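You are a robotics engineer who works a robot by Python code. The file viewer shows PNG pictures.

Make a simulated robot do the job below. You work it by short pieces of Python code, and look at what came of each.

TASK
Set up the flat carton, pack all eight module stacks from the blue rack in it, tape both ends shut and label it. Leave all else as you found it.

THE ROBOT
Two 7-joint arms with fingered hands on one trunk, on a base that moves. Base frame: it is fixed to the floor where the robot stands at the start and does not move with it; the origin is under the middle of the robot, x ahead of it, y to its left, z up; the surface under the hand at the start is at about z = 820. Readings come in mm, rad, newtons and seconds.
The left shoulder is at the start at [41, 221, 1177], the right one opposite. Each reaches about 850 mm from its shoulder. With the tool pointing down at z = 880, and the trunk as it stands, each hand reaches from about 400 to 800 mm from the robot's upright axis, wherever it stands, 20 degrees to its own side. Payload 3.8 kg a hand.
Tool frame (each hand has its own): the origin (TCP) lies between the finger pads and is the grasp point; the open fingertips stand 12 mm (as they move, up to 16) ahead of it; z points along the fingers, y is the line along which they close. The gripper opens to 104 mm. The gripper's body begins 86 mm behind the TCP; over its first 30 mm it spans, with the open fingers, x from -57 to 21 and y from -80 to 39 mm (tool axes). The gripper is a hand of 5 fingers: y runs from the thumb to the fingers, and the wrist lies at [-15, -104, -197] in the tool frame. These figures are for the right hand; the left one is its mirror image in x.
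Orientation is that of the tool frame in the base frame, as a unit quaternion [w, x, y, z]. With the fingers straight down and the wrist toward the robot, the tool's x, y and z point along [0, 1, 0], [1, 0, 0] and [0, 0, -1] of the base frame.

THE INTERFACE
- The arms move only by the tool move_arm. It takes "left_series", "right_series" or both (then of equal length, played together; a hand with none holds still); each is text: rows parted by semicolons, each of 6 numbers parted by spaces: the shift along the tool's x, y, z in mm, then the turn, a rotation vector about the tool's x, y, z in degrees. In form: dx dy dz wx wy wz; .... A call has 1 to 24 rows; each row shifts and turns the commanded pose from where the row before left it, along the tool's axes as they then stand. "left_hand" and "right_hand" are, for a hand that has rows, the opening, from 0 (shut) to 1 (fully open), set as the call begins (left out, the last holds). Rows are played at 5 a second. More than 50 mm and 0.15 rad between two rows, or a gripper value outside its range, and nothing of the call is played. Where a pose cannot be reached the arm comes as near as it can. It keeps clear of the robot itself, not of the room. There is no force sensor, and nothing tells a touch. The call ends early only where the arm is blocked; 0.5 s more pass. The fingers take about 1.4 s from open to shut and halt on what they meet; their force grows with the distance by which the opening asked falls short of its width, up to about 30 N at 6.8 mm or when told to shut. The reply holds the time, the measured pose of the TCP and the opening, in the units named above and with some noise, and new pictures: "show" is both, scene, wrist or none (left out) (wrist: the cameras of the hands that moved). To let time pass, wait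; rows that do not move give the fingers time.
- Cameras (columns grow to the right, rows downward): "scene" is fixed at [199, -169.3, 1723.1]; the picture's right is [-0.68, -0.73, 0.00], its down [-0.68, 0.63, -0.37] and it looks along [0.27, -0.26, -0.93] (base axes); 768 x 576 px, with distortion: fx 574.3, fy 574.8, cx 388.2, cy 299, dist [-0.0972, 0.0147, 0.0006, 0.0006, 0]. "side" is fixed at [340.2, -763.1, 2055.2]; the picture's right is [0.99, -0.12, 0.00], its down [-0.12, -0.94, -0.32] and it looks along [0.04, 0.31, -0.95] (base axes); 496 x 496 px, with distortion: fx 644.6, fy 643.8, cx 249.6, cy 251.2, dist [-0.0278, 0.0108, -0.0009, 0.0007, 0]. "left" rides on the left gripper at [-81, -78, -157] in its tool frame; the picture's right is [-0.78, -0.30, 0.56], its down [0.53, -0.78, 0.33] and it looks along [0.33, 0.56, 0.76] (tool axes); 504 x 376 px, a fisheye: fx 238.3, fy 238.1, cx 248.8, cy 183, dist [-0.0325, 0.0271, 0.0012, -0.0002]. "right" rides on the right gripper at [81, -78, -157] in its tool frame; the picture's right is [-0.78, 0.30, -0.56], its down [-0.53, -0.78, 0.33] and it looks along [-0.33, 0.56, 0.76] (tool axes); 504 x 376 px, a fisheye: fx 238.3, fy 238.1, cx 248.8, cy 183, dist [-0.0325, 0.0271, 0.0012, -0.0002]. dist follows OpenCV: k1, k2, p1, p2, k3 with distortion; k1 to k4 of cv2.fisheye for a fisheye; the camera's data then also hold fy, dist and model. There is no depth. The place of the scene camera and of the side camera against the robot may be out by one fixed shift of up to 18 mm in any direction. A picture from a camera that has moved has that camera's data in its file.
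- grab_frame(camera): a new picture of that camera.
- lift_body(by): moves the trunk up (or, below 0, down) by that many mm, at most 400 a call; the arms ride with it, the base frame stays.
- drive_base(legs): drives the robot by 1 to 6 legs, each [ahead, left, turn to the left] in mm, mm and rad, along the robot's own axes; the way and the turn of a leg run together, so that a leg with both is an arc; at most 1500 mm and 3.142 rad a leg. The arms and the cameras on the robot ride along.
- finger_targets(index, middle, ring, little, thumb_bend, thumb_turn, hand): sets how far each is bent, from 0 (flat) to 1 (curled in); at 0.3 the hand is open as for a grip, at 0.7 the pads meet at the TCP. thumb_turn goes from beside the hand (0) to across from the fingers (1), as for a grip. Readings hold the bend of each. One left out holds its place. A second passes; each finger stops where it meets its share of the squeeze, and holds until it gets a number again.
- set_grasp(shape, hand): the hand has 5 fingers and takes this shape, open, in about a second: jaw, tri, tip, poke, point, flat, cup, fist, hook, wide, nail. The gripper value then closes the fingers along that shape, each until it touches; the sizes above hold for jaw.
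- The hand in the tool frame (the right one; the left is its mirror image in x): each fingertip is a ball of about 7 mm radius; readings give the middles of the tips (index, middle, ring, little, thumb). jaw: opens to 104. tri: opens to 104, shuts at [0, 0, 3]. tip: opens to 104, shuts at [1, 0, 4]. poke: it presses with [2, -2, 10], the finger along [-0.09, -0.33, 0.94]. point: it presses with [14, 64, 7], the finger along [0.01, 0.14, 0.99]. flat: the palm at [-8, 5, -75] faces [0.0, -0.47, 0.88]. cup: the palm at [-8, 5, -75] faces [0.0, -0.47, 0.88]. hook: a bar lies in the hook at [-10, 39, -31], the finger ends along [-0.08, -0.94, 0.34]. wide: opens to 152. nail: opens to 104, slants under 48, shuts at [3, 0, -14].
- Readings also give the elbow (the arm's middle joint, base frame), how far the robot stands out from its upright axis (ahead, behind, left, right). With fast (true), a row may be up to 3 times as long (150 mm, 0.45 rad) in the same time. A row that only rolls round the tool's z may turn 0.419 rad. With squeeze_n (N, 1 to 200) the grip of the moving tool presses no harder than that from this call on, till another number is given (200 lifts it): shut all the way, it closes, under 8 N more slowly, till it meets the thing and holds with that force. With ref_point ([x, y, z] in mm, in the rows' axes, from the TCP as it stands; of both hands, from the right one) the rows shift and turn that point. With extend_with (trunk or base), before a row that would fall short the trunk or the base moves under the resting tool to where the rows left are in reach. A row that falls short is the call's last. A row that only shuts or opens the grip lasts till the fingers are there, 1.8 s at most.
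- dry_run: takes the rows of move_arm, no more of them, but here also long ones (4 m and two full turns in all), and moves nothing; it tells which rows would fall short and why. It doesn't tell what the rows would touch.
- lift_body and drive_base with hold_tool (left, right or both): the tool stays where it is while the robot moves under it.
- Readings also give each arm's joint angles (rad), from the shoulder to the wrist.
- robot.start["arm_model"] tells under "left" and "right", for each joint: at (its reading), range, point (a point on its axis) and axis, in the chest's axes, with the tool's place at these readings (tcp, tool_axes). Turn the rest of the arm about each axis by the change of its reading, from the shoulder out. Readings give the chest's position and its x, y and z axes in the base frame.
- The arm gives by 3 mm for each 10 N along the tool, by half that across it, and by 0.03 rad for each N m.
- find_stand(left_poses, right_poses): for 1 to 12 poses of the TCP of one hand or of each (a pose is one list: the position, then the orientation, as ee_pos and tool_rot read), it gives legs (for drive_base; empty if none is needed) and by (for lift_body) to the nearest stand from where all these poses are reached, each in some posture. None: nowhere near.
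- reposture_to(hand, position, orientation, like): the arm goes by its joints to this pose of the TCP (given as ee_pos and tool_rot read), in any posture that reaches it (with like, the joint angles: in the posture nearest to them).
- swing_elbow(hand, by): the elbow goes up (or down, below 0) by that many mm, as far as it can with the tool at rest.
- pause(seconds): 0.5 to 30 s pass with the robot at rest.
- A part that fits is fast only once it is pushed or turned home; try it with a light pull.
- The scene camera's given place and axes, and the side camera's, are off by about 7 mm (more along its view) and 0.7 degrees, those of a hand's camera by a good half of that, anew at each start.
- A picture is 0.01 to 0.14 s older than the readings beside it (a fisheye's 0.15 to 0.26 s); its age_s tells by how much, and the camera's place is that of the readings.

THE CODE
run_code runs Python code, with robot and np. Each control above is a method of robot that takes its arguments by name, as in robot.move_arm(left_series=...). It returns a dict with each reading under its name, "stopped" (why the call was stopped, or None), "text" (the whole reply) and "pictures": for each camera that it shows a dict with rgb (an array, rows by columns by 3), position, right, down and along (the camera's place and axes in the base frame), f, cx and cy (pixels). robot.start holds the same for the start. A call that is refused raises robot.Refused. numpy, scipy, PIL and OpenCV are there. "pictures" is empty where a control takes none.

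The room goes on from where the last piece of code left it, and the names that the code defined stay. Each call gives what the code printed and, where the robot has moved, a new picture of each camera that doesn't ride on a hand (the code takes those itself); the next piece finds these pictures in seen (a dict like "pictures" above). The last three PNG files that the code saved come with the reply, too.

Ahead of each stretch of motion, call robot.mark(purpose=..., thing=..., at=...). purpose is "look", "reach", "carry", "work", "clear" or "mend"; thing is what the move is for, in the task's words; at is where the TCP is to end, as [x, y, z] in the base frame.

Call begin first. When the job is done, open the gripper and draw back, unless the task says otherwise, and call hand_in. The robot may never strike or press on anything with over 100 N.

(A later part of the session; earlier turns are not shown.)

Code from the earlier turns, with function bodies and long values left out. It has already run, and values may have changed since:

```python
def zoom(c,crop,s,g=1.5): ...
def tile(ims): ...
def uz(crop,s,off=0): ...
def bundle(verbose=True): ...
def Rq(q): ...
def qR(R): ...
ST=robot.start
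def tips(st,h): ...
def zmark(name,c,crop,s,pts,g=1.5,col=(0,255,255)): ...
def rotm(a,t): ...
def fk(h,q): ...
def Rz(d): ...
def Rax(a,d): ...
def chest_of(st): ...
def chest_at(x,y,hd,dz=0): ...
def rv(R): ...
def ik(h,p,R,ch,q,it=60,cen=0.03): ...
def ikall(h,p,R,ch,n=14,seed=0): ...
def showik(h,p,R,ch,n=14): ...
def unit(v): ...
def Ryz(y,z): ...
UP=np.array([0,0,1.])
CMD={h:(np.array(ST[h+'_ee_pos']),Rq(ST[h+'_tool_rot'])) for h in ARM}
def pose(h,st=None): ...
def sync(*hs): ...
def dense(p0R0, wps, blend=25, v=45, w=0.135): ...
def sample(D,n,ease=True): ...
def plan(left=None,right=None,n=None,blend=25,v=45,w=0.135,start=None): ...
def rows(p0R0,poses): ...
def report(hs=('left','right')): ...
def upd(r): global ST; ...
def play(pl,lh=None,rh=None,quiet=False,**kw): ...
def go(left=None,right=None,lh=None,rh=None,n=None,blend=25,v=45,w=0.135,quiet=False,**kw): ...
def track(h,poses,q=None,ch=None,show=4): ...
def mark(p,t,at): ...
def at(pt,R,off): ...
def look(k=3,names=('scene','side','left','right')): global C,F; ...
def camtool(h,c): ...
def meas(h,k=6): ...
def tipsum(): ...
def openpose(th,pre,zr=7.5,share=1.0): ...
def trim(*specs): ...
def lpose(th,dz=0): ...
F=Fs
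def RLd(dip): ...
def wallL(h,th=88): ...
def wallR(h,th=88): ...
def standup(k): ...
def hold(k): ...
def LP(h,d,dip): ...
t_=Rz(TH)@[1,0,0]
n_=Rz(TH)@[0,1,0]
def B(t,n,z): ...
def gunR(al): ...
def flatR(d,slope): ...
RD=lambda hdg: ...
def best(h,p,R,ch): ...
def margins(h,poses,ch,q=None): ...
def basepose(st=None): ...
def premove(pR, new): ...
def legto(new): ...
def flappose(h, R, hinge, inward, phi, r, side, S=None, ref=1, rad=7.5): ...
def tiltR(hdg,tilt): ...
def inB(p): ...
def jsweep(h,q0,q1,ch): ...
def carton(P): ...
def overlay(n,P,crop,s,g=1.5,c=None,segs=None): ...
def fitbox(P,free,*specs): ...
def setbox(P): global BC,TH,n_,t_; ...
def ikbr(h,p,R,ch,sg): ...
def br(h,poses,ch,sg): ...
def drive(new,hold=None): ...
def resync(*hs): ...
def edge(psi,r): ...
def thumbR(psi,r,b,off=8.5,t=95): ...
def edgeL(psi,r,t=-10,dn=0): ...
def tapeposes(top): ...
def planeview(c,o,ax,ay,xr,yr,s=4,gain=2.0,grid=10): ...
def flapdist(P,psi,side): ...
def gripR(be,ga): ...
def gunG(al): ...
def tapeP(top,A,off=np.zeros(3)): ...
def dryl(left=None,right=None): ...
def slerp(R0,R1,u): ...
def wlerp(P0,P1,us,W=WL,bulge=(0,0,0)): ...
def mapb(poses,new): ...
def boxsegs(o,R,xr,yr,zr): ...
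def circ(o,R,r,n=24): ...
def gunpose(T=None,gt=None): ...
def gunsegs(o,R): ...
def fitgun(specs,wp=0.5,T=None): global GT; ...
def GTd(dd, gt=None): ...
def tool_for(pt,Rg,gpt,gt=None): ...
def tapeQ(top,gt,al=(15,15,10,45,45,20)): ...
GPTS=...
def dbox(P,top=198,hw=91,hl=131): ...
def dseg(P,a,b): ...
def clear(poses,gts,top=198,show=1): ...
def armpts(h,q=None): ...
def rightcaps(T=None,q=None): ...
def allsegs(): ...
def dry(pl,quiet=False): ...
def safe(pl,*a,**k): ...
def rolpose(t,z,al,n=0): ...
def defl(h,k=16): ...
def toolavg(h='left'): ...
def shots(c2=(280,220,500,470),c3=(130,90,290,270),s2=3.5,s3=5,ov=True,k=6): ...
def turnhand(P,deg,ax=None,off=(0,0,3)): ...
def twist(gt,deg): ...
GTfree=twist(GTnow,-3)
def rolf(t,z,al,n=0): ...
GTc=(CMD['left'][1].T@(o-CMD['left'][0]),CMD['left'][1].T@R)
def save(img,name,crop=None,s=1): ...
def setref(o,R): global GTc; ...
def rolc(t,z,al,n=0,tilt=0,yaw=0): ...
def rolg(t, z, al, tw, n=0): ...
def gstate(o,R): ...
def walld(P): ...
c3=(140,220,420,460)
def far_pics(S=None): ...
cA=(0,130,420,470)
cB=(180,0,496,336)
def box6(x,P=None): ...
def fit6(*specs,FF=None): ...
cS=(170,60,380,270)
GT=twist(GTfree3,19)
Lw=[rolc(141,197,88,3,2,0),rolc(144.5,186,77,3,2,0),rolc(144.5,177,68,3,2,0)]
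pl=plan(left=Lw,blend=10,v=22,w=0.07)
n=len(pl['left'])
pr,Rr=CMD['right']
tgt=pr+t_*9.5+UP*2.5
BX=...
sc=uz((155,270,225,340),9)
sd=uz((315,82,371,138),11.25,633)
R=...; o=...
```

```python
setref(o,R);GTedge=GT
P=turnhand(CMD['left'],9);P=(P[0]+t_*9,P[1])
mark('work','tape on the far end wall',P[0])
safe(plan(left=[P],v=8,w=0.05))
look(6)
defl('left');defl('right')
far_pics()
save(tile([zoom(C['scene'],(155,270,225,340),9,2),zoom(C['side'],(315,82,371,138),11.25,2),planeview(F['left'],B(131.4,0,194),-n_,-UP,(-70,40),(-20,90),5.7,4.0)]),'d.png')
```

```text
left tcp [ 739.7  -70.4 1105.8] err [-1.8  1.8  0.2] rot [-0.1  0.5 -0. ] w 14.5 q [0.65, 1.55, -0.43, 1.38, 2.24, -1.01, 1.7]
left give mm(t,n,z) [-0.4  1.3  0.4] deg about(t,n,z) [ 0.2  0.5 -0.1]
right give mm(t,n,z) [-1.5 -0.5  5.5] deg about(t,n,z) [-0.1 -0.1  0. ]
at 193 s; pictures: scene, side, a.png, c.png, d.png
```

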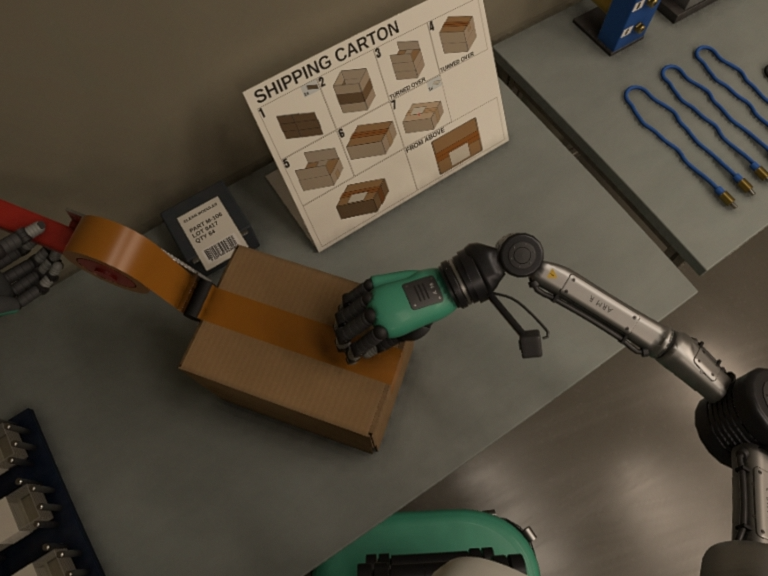

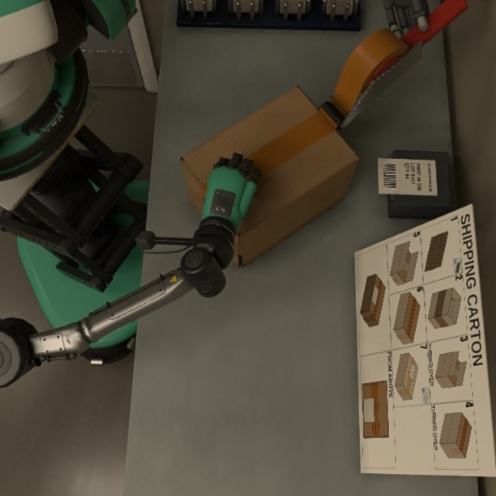

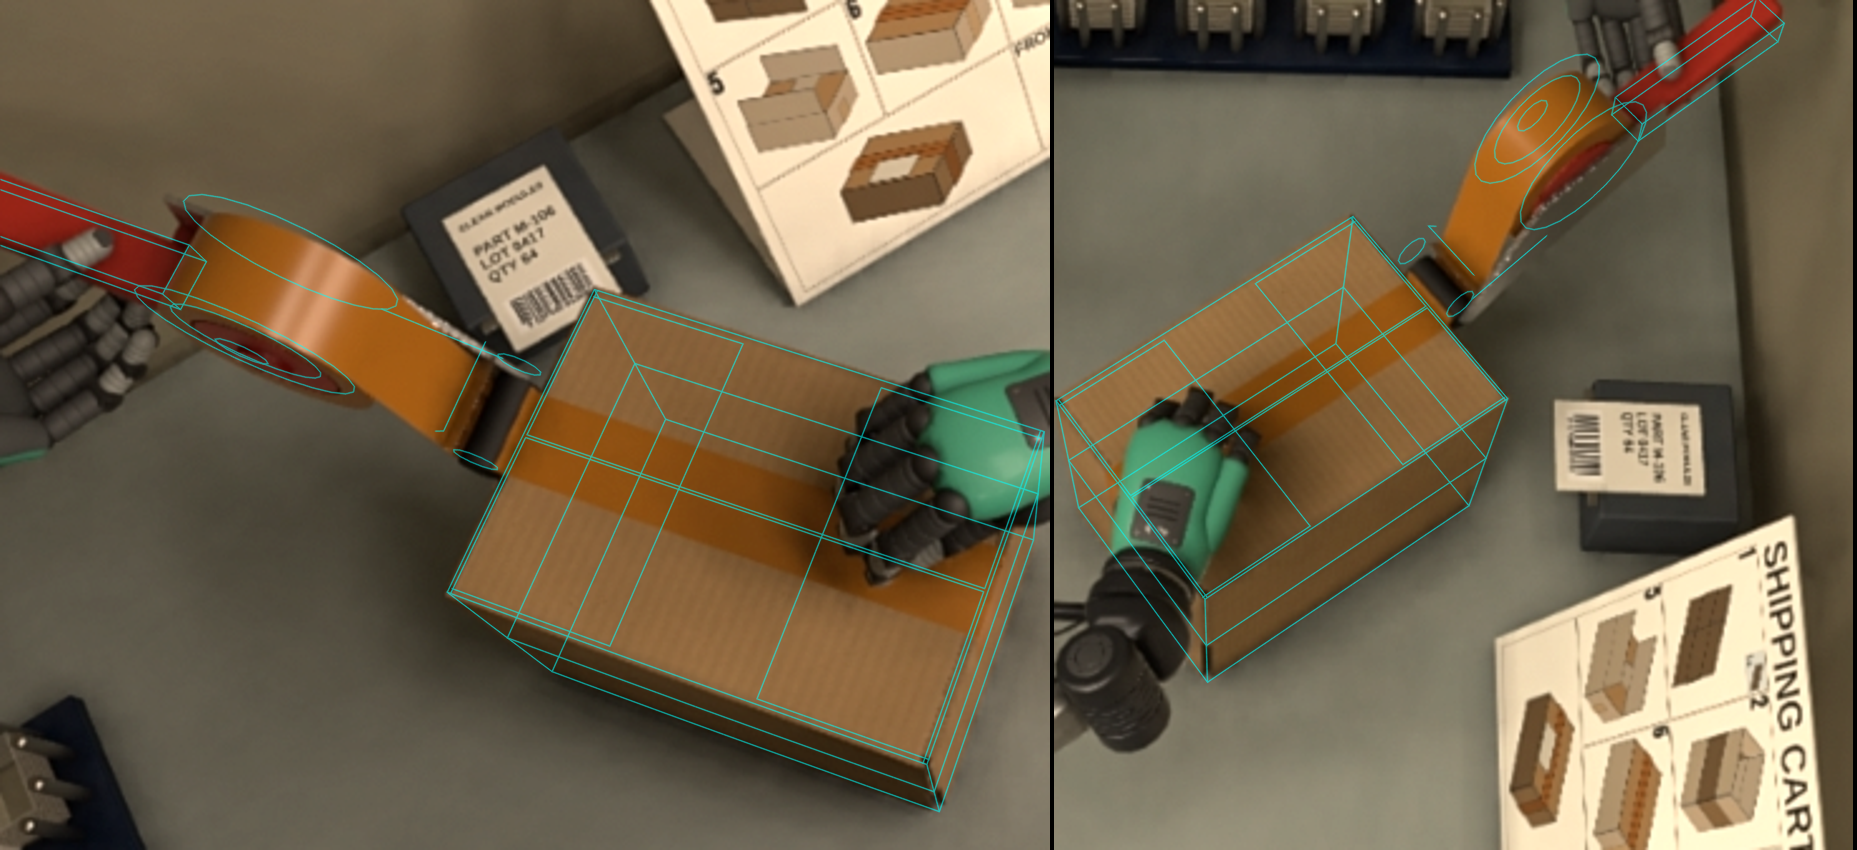

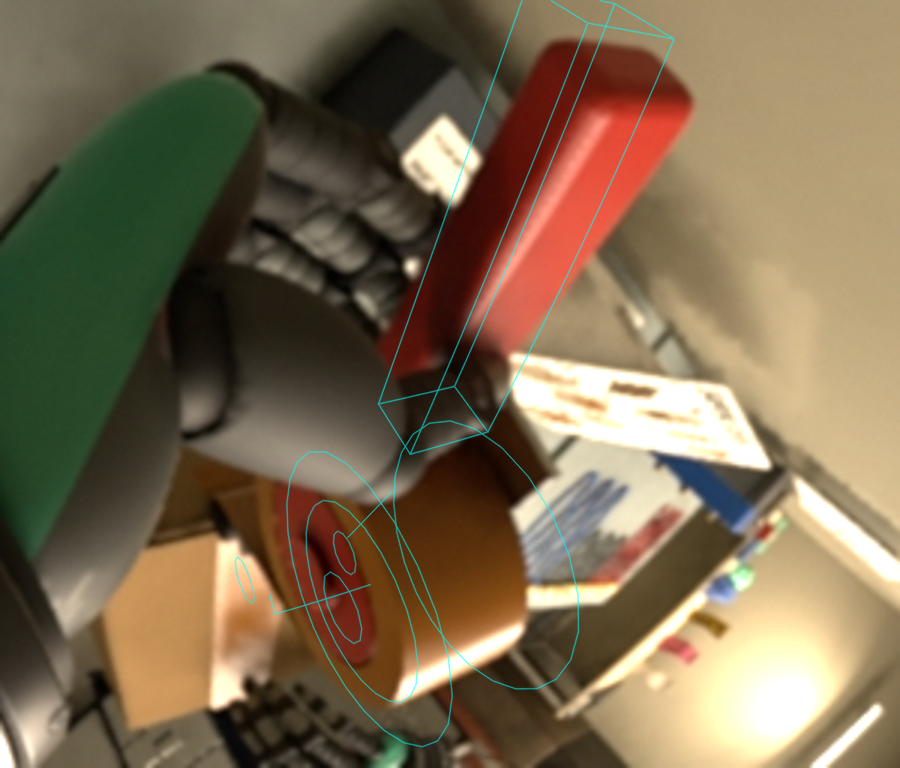

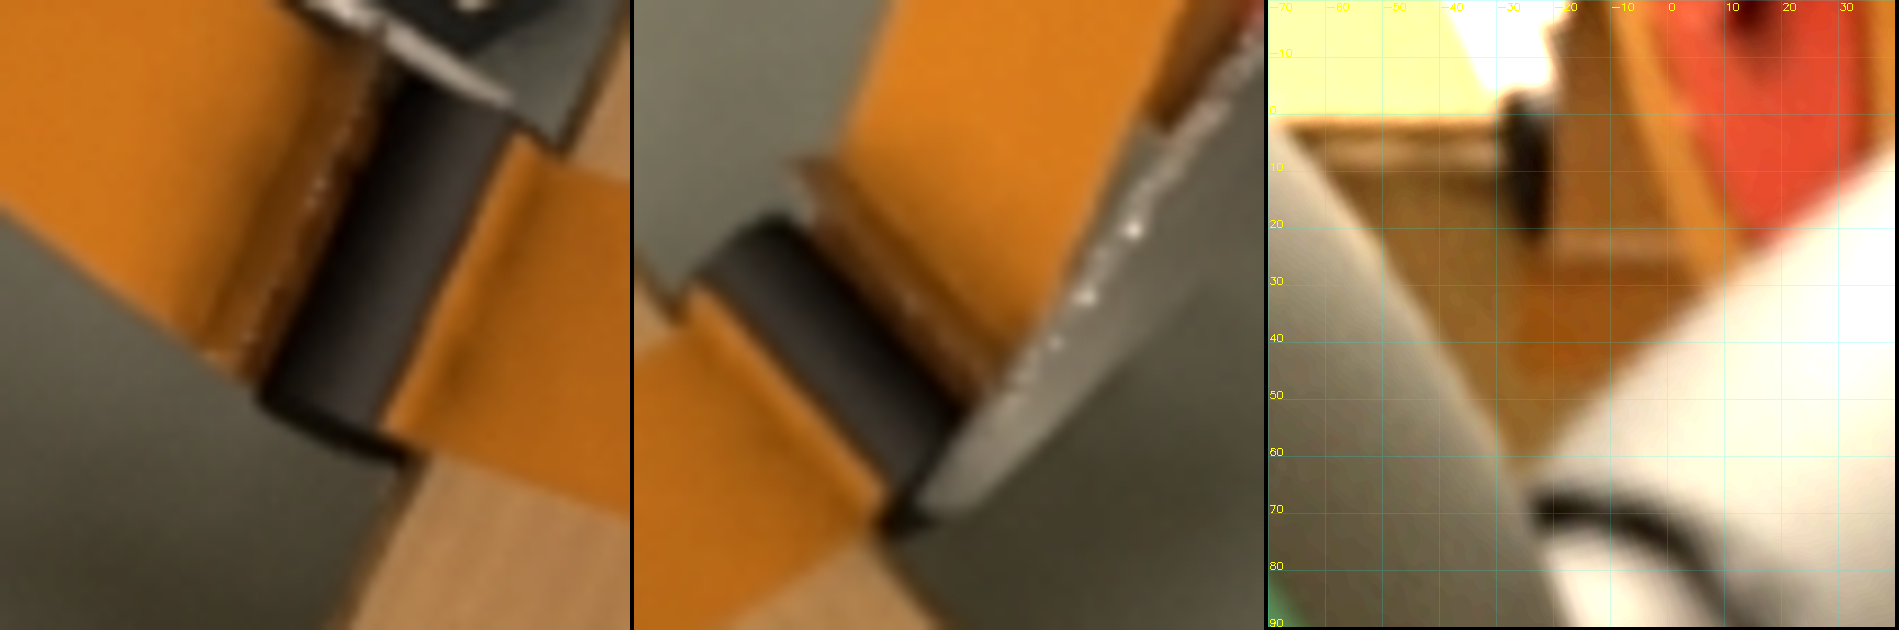

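```python
P=(CMD['left'][0]+t_*5-UP*3,CMD['left'][1])
safe(plan(left=[P],v=4))
look(6)
defl('left');defl('right')
GT=twist(GTedge,-10)
far_pics()
save(tile([zoom(C['scene'],(155,270,225,340),9,2),zoom(C['side'],(315,82,371,138),11.25,2),planeview(F['left'],B(131.4,0,194),-n_,-UP,(-70,40),(-20,90),5.7,4.0)]),'d.png')
```

```text
left tcp [ 746.3  -69.5 1103.1] err [0.4 0.4 0.5] rot [ 0.2 -0.  -0.2] w 14.2 q [0.66, 1.52, -0.42, 1.35, 2.21, -1.02, 1.69]
left give mm(t,n,z) [-0.6  1.  -1.2] deg about(t,n,z) [ 0.3 -0.  -0.2]
right give mm(t,n,z) [-1.2 -0.7  5.2] deg about(t,n,z) [-0.1 -0.1 -0. ]
at 194 s; pictures: scene, side, a.png, c.png, d.png
```

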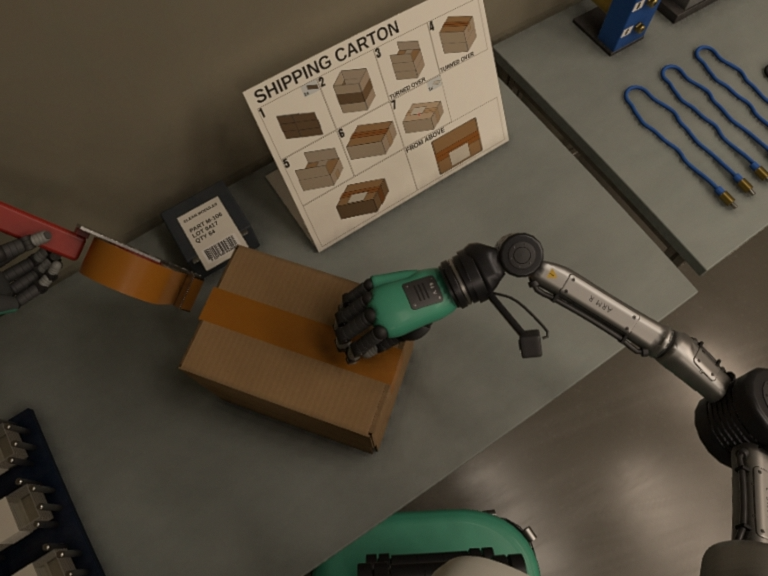

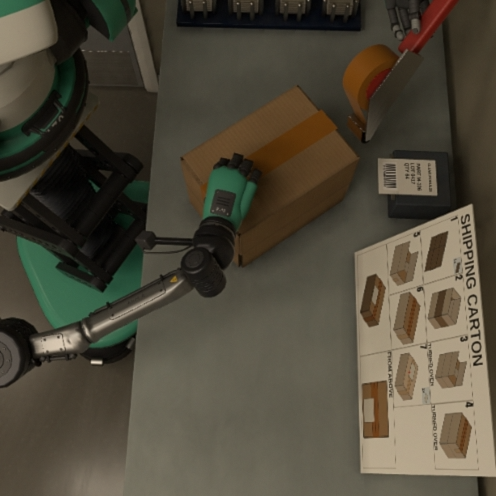

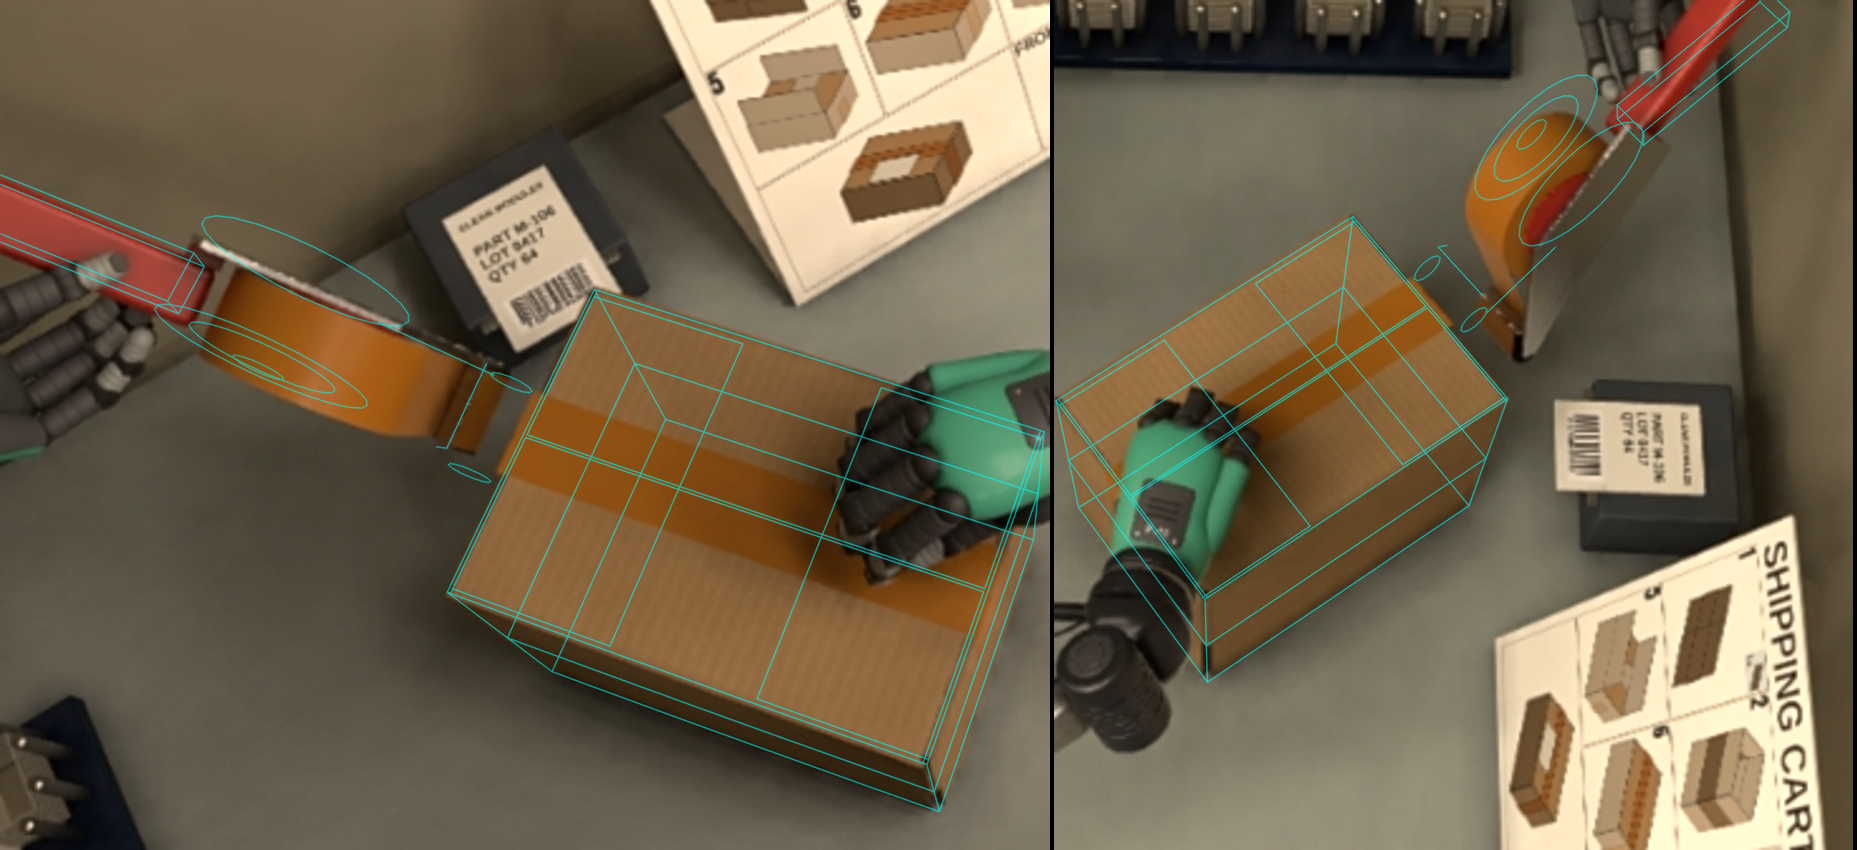

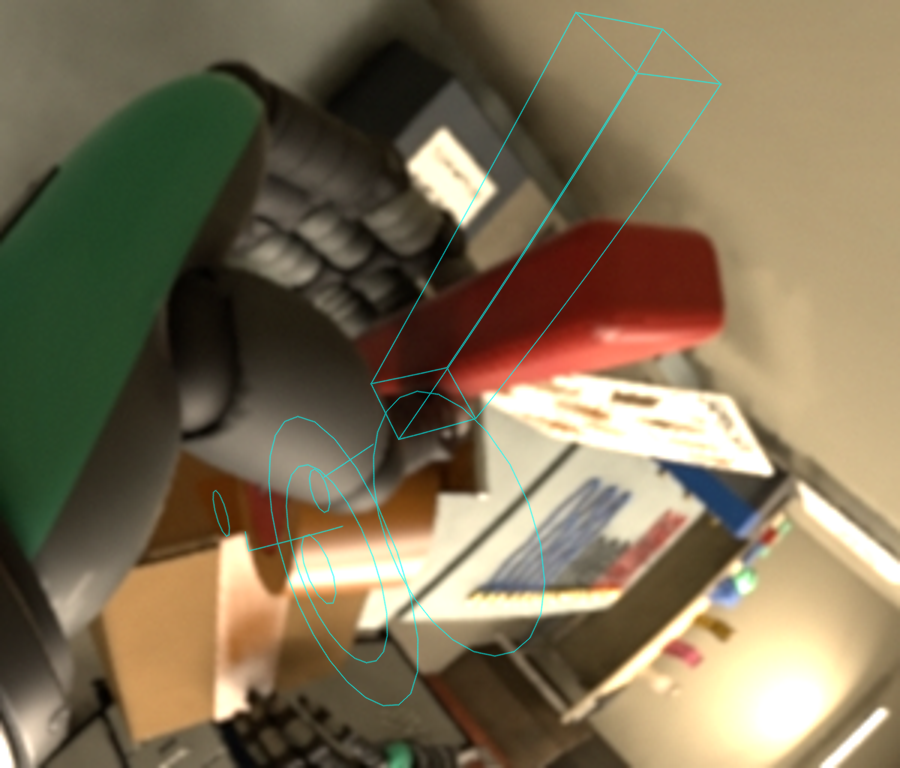

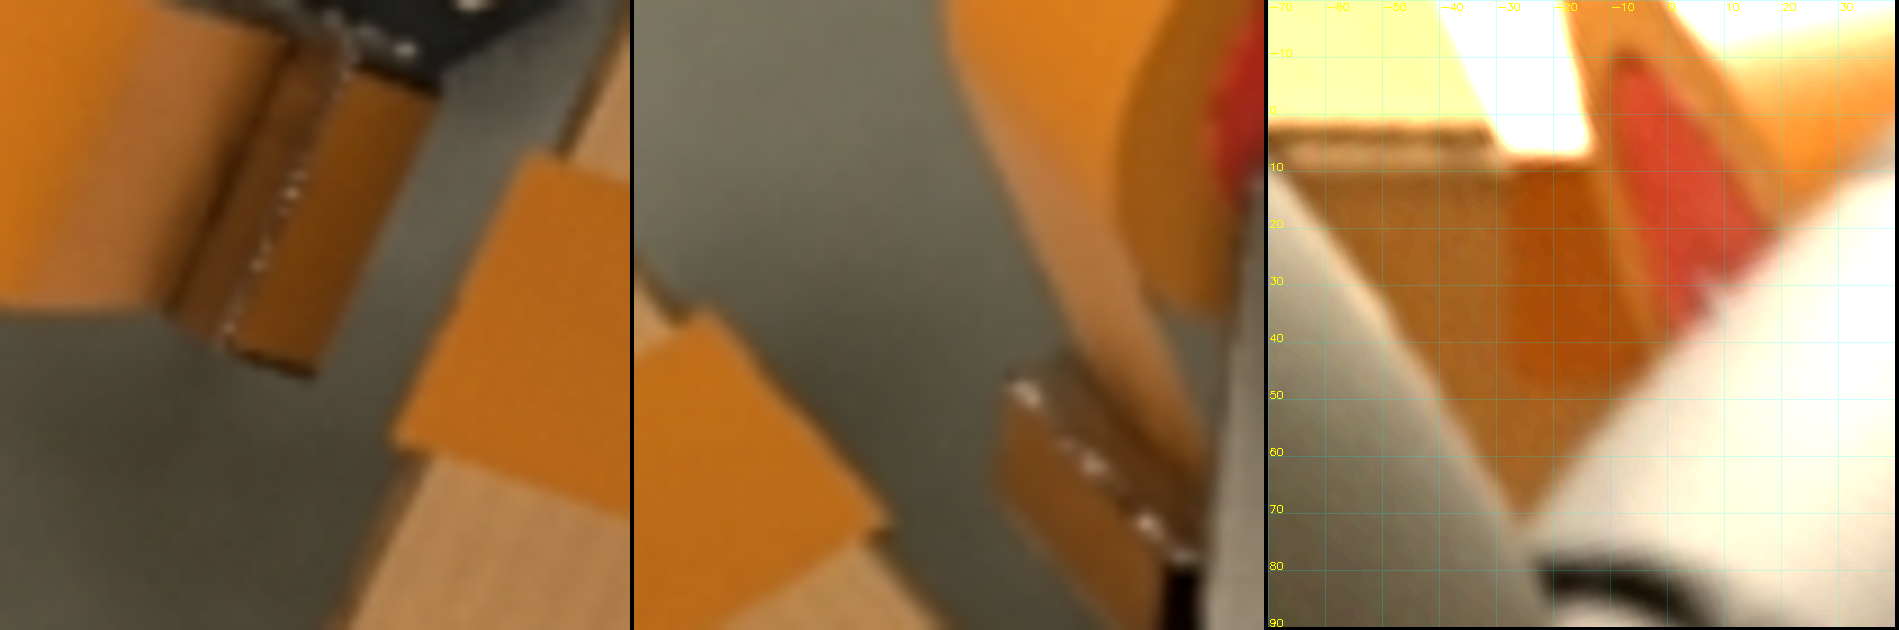

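```python
GT=twist(GTedge,-36)
sc=uz((155,270,225,340),9);sd=uz((315,82,371,138),11.25,633)
o,R=fitgun([('scene',sc,{'bl':(226,342),'blb':(352,52)}),
 ('side',sd,{'bl':(1016,380),'blb':(1192,562)}),('side',uz(cB,2.53,1054),{'rolb':(1522,345)}),
 ('left',uz((100,120,400,376),3),{'tail':(660,280),'knob':(250,470)})],0.2,T=toolavg())
gstate(o,R);print('tool in gun',np.degrees(rv(GT[1].T@GTfree[1])),ST['left_bend'],ST['left_width'])
S=gunsegs(o,R)
c1b=(0,170,220,350);c2b=(330,0,496,160)
save(tile([overlay('scene',None,c1b,4.4,1.6,segs=S),overlay('side',None,c2b,4.95,1.6,segs=S)]),'a.png')
save(tile([zoom(C['scene'],(0,190,110,320),7,2.2),zoom(C['side'],(370,0,470,90),10,2.2)]),'b.png')
save(overlay('left',None,(100,120,400,376),4,2.5,segs=S),'c.png')
```

```text
shift [  8.1  -7.9 -10.7] rot(gun axes) [14.3 -6.6 -0.9] resid [1.1 2.6 3.6 4.2 6.2 1.  1.4]
tips in gun [[-3.1, 20.4, 8.7], [14.8, 19.8, 0.6], [26.6, 20.1, -10.2], [30.1, 5.8, -26.8], [3.6, -12.0, 2.1]]
rol [197.3 -25.4 124. ] ends [199.1  -0.2 116.1] [195.5 -51.1 132.1] alpha 50.0 gx [np.float64(-0.76), np.float64(-0.15), np.float64(-0.64)] gz [np.float64(-0.07), np.float64(-0.95), np.float64(0.3)] pinch [331.  14. 286.]
tool in gun [ -9.4  15.6 -26.9] [0.7, 0.63, 0.59, 0.68, 0.62, 1.0] 14.2
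at 194 s; pictures: a.png, b.png, c.png
```

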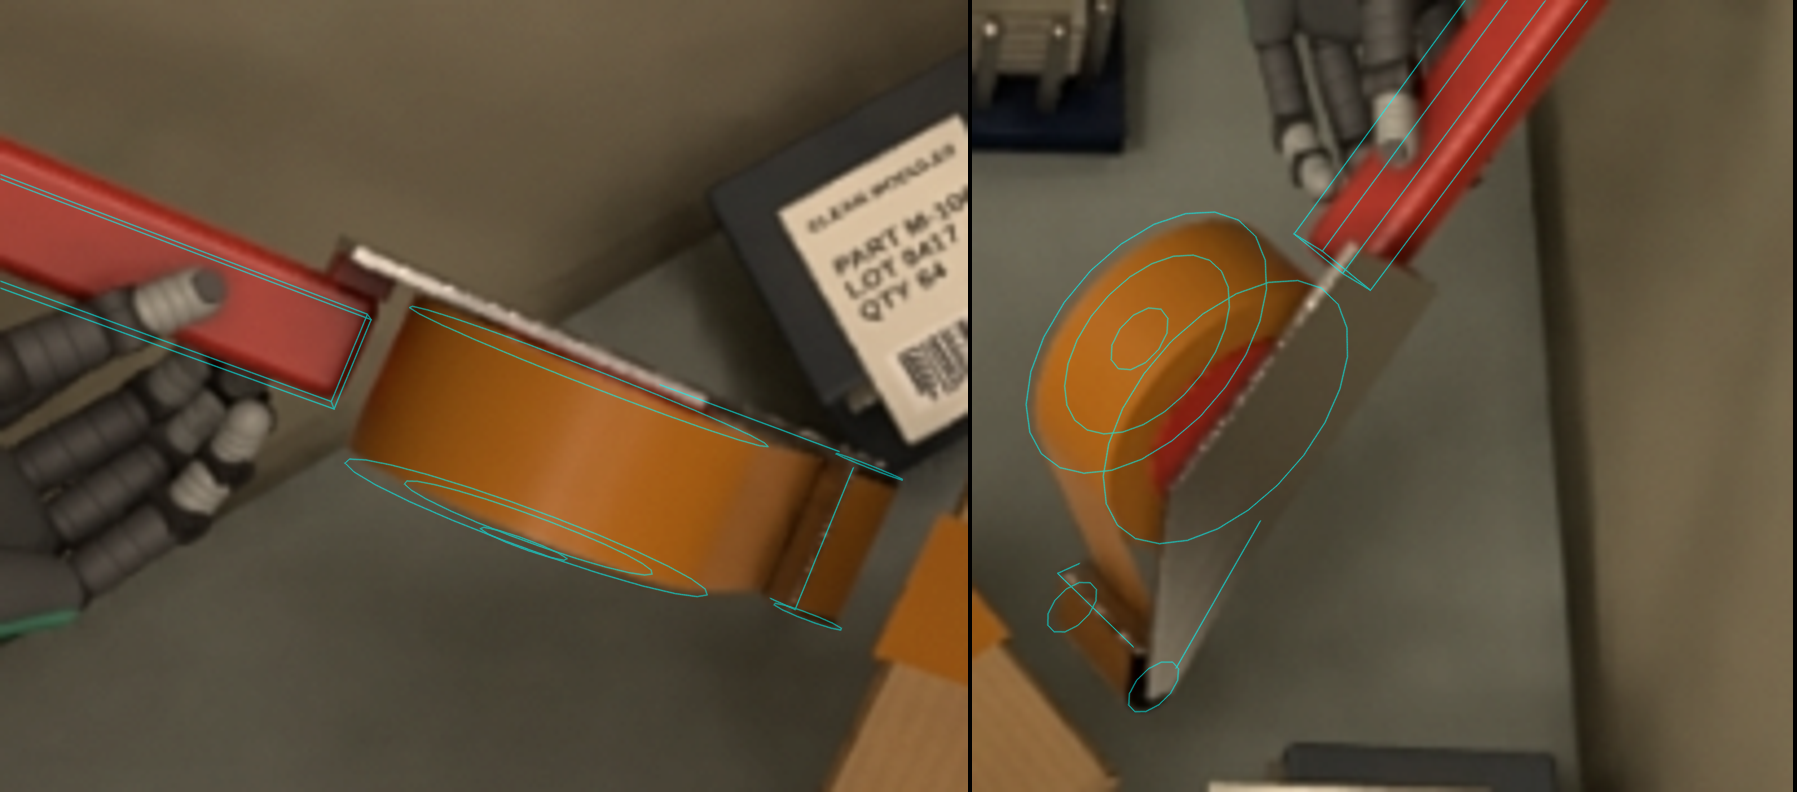

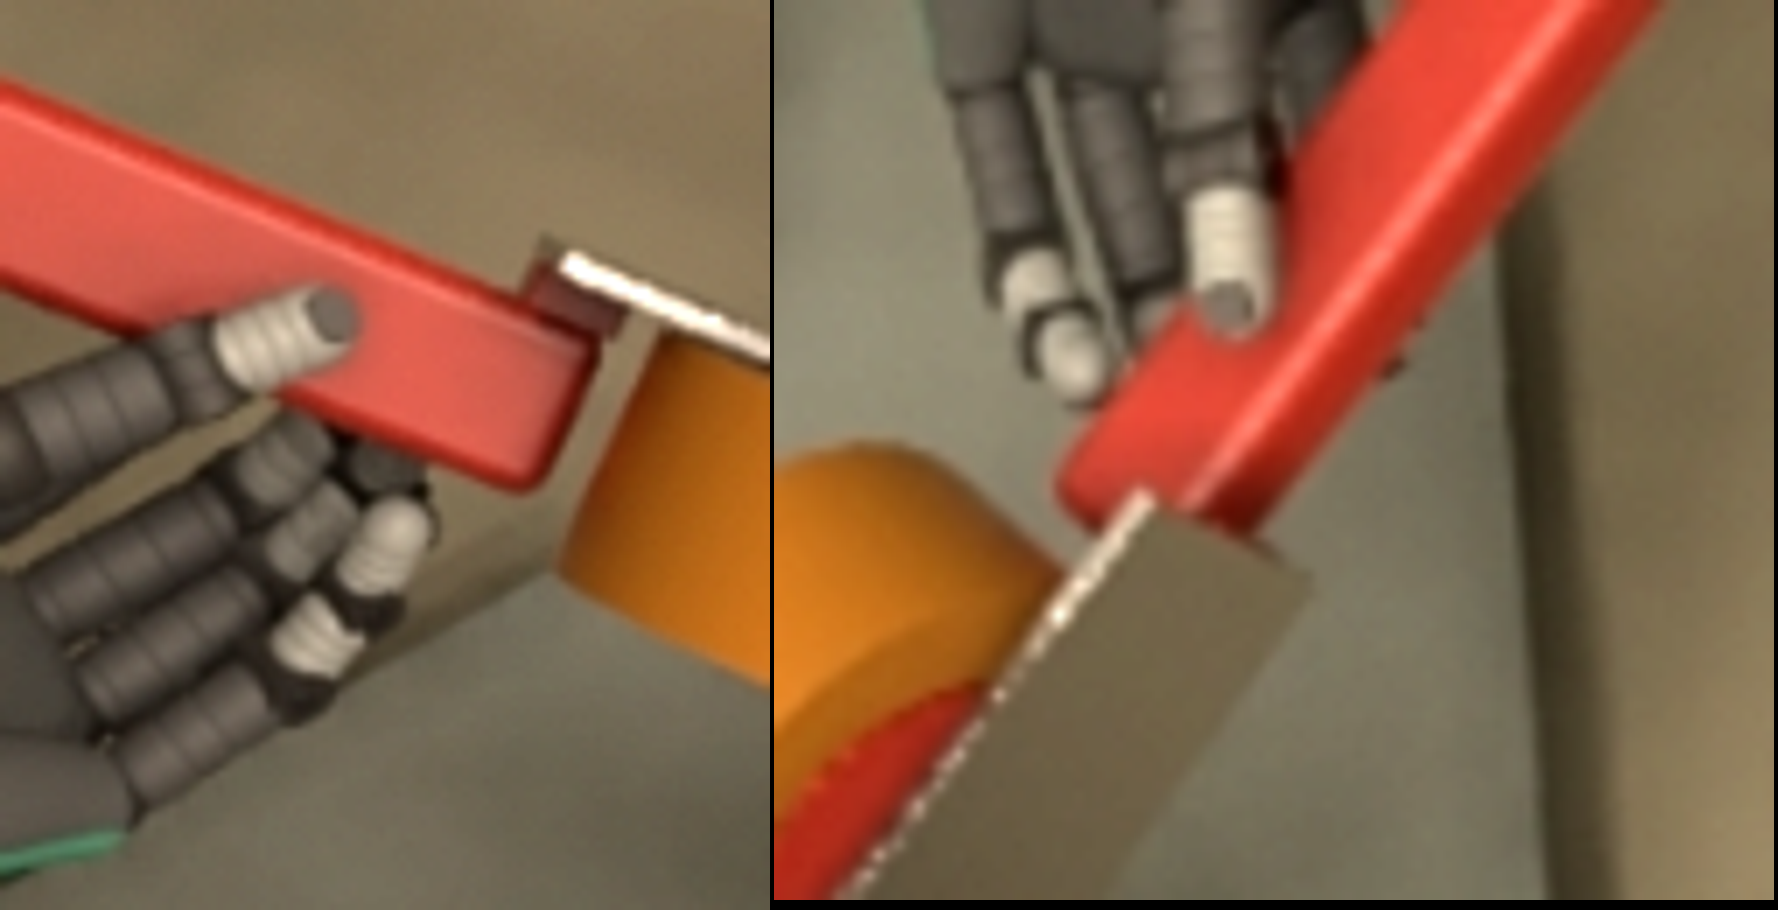

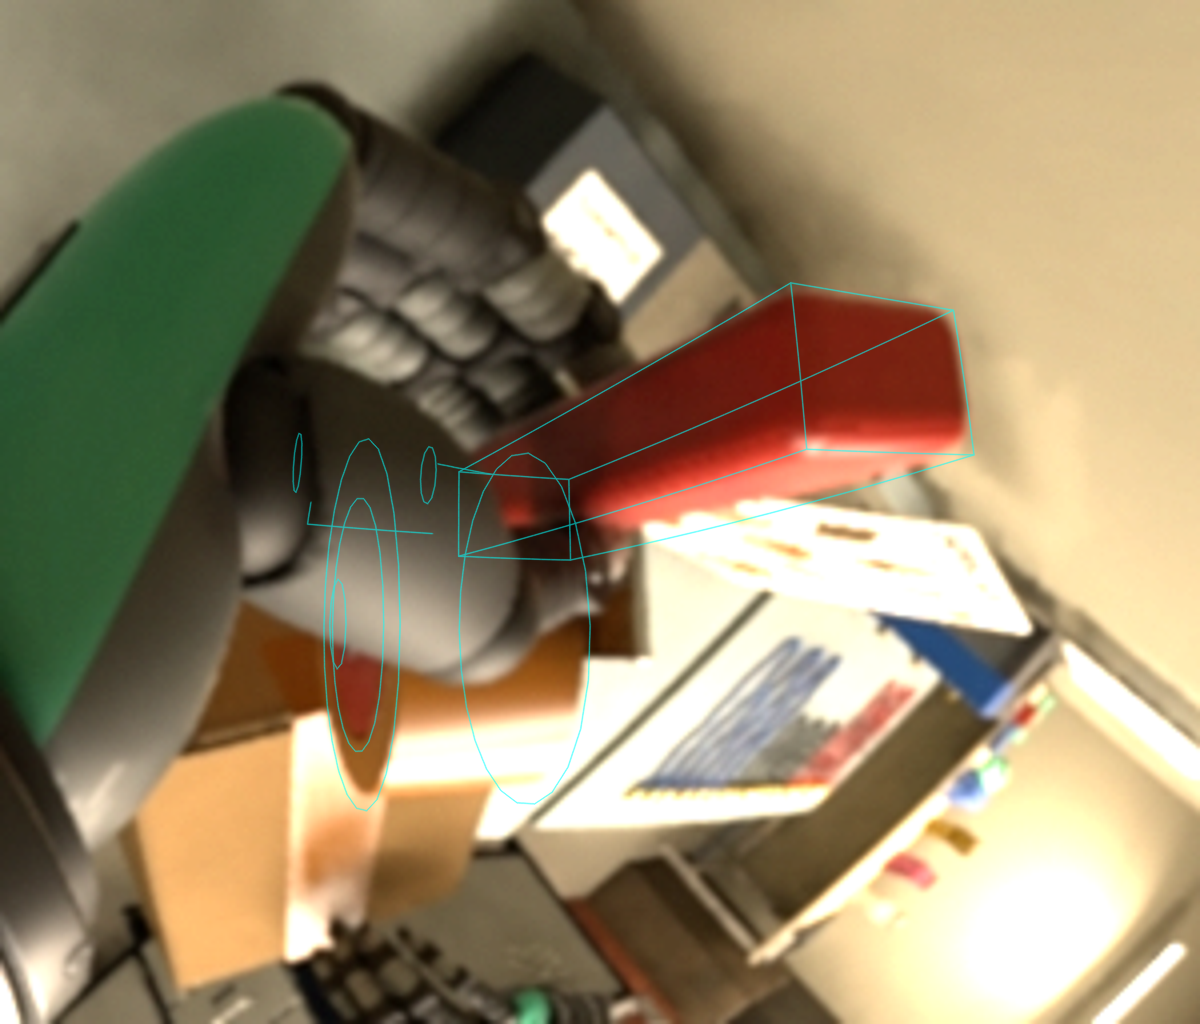

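```python
setref(o,R);GTdrop=GT
Lw=[rolc(160,140,68,0,-4,0),rolc(147,141,72,1,-3,0),rolc(143.4,141,72,1,-3,0)]
Q1=turnhand(rolc(142,141,72,1,-3,0),5)
pl=plan(left=Lw+[Q1],blend=4,v=25,w=0.09)
print([round(walld(gunpose(P,GTc)[0]+GPTS@gunpose(P,GTc)[1].T)) for P in pl['left']])
mark('work','tape on the far end wall',Q1[0])
safe(pl)
look(6)
defl('left');defl('right')
far_pics()
save(tile([zoom(C['scene'],(160,270,230,340),9,2),zoom(C['side'],(310,87,366,143),11.25,2),planeview(F['left'],B(131.4,0,194),-n_,-UP,(-70,40),(-20,90),5.7,4.0)]),'d.png')
```

```text
[91, 85, 79, 74, 68, 67, 69, 69]
left tcp [ 747.5  -75.7 1055.9] err [1.2 2.9 0.1] rot [ 0.7 -0.8 -0.3] w 15.3 q [1.08, 1.18, -0.57, 0.93, 1.99, -1.57, 1.98]
left give mm(t,n,z) [ 1.8  1.1 -0.7] deg about(t,n,z) [ 0.2 -1.1 -0.2]
right give mm(t,n,z) [-1.3 -0.5  5.4] deg about(t,n,z) [0.  0.  0.1]
at 196 s; pictures: scene, side, a.png, c.png, d.png
```

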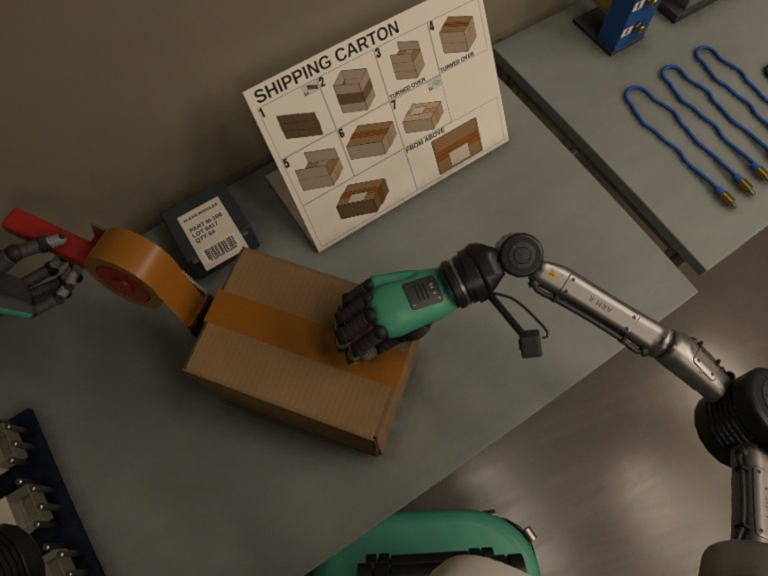

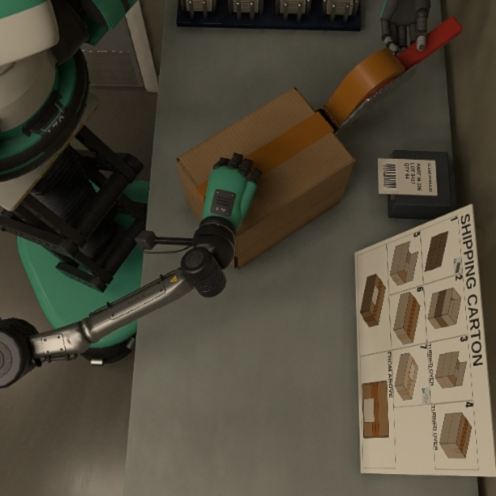

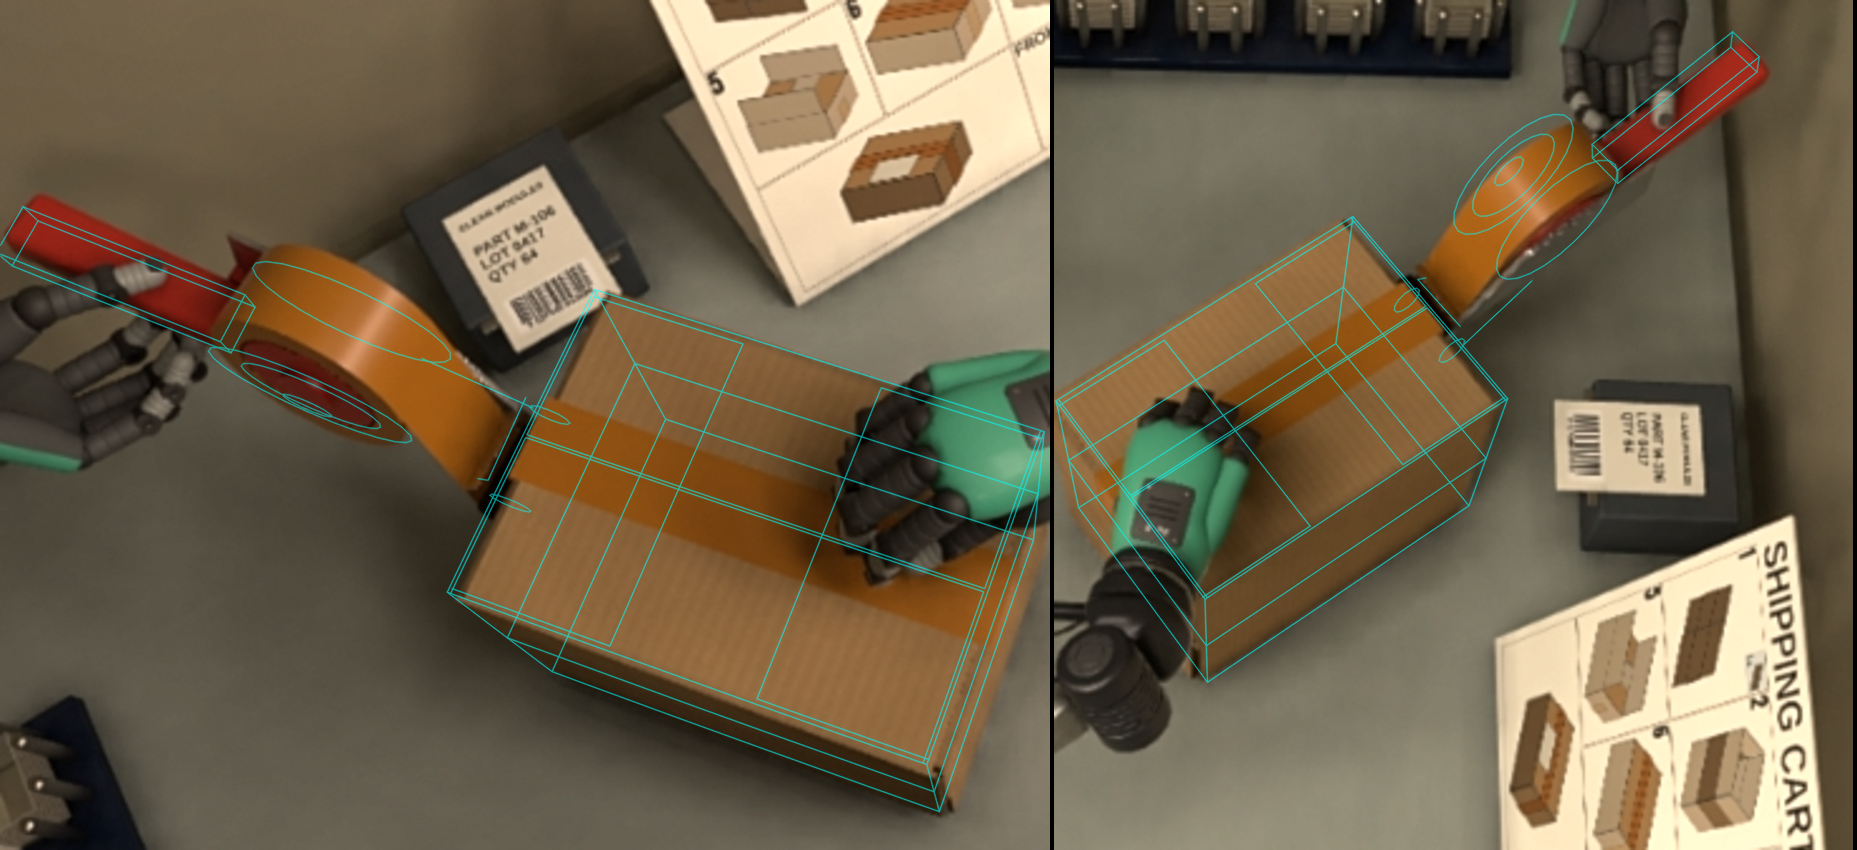

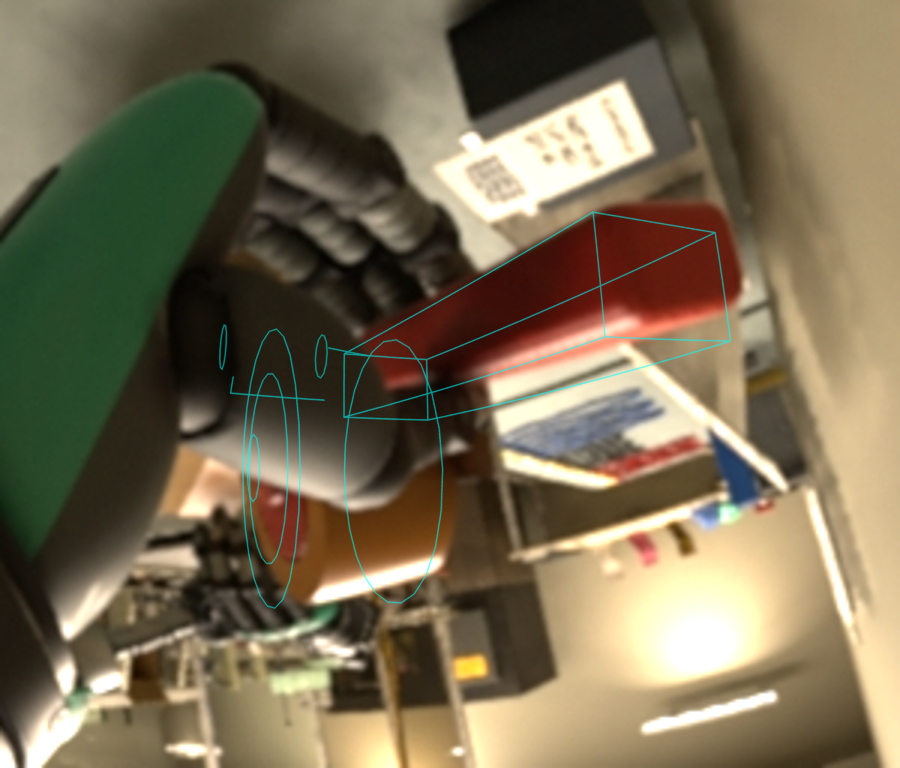

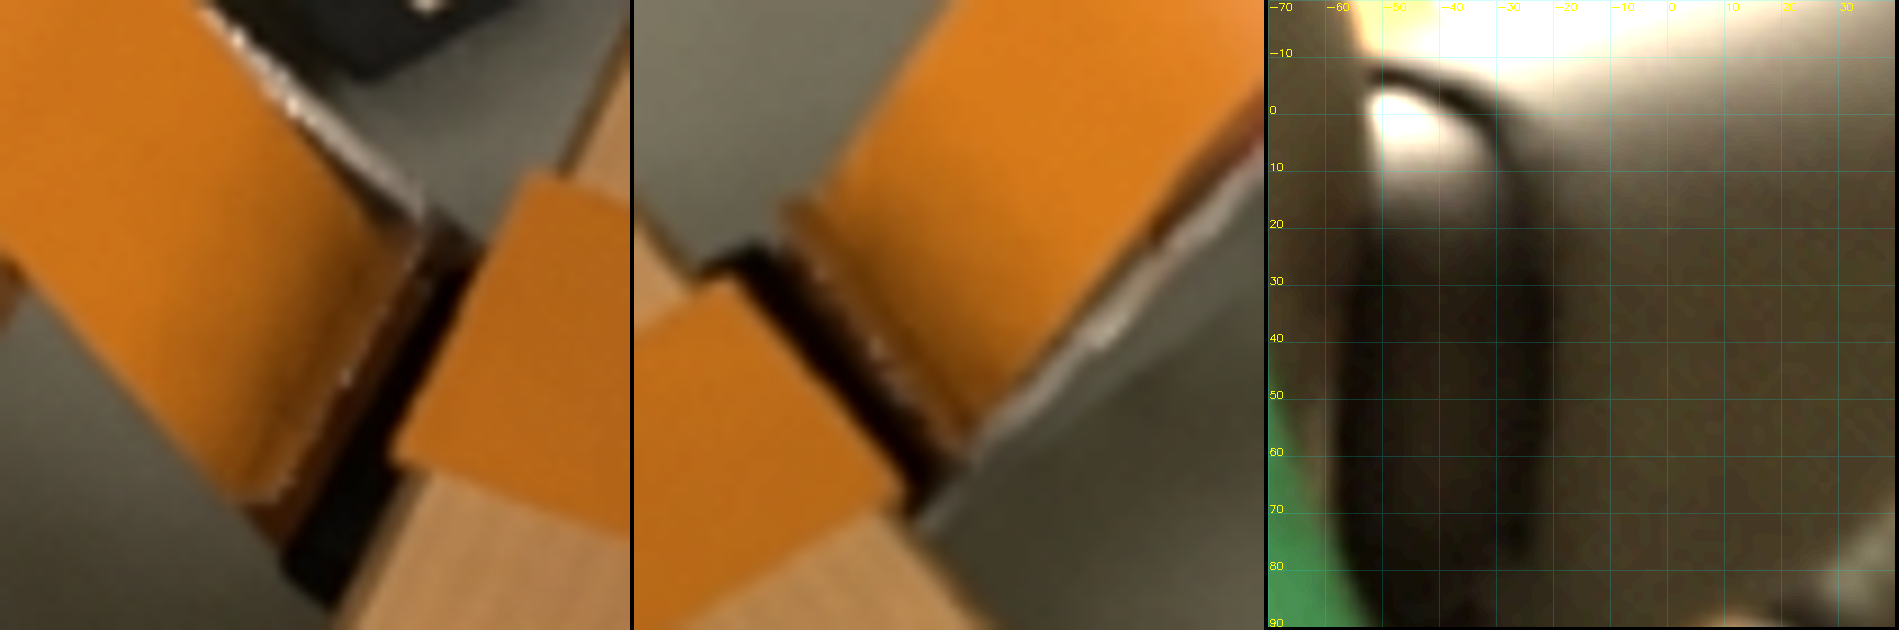

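```python
sc=uz((160,270,230,340),9);sd=uz((310,87,366,143),11.25,633)
o,R=fitgun([('scene',sc,{'bl':(272,500),'blb':(425,222)}),('scene',uz(cA,2.5),{'knob':(298,392),'tail':(20,218)}),
 ('side',sd,{'bl':(785,212),'blb':(972,440),'rolb':(925,505)}),('side',uz(cB,2.53,1054),{'tail':(1755,60)}),
 ('left',uz((100,120,400,376),3),{'tail':(676,255),'knob':(268,490)})],0.2,T=toolavg())
gstate(o,R);print('tool in gun',np.degrees(rv(GT[1].T@GTfree[1])),ST['left_bend'],ST['left_width'])
save(tile([zoom(C['scene'],c3,3.4,1.7),zoom(C['side'],cS,3.9,1.7)]),'c.png')
```

```text
shift [-2.9  1.2  4.1] rot(gun axes) [-10.7   2.6  -0.7] resid [2.  2.8 1.4 3.6 2.1 1.3 5.4 1.8 5.6 2.5]
tips in gun [[2.6, 19.3, 6.4], [19.1, 19.2, -1.1], [28.2, 18.7, -13.2], [35.3, 10.5, -30.2], [2.7, -12.2, 0.4]]
rol [140.9  12.9 157. ] ends [140.7  39.2 160.7] [141.1 -13.8 153.2] alpha 76.7 gx [np.float64(-0.97), np.float64(0.03), np.float64(-0.23)] gz [np.float64(0.01), np.float64(-0.99), np.float64(-0.14)] pinch [337.   0. 243.]
tool in gun [  1.6  15.5 -24.8] [0.68, 0.62, 0.62, 0.68, 0.62, 1.0] 15.3
at 196 s; pictures: c.png
```

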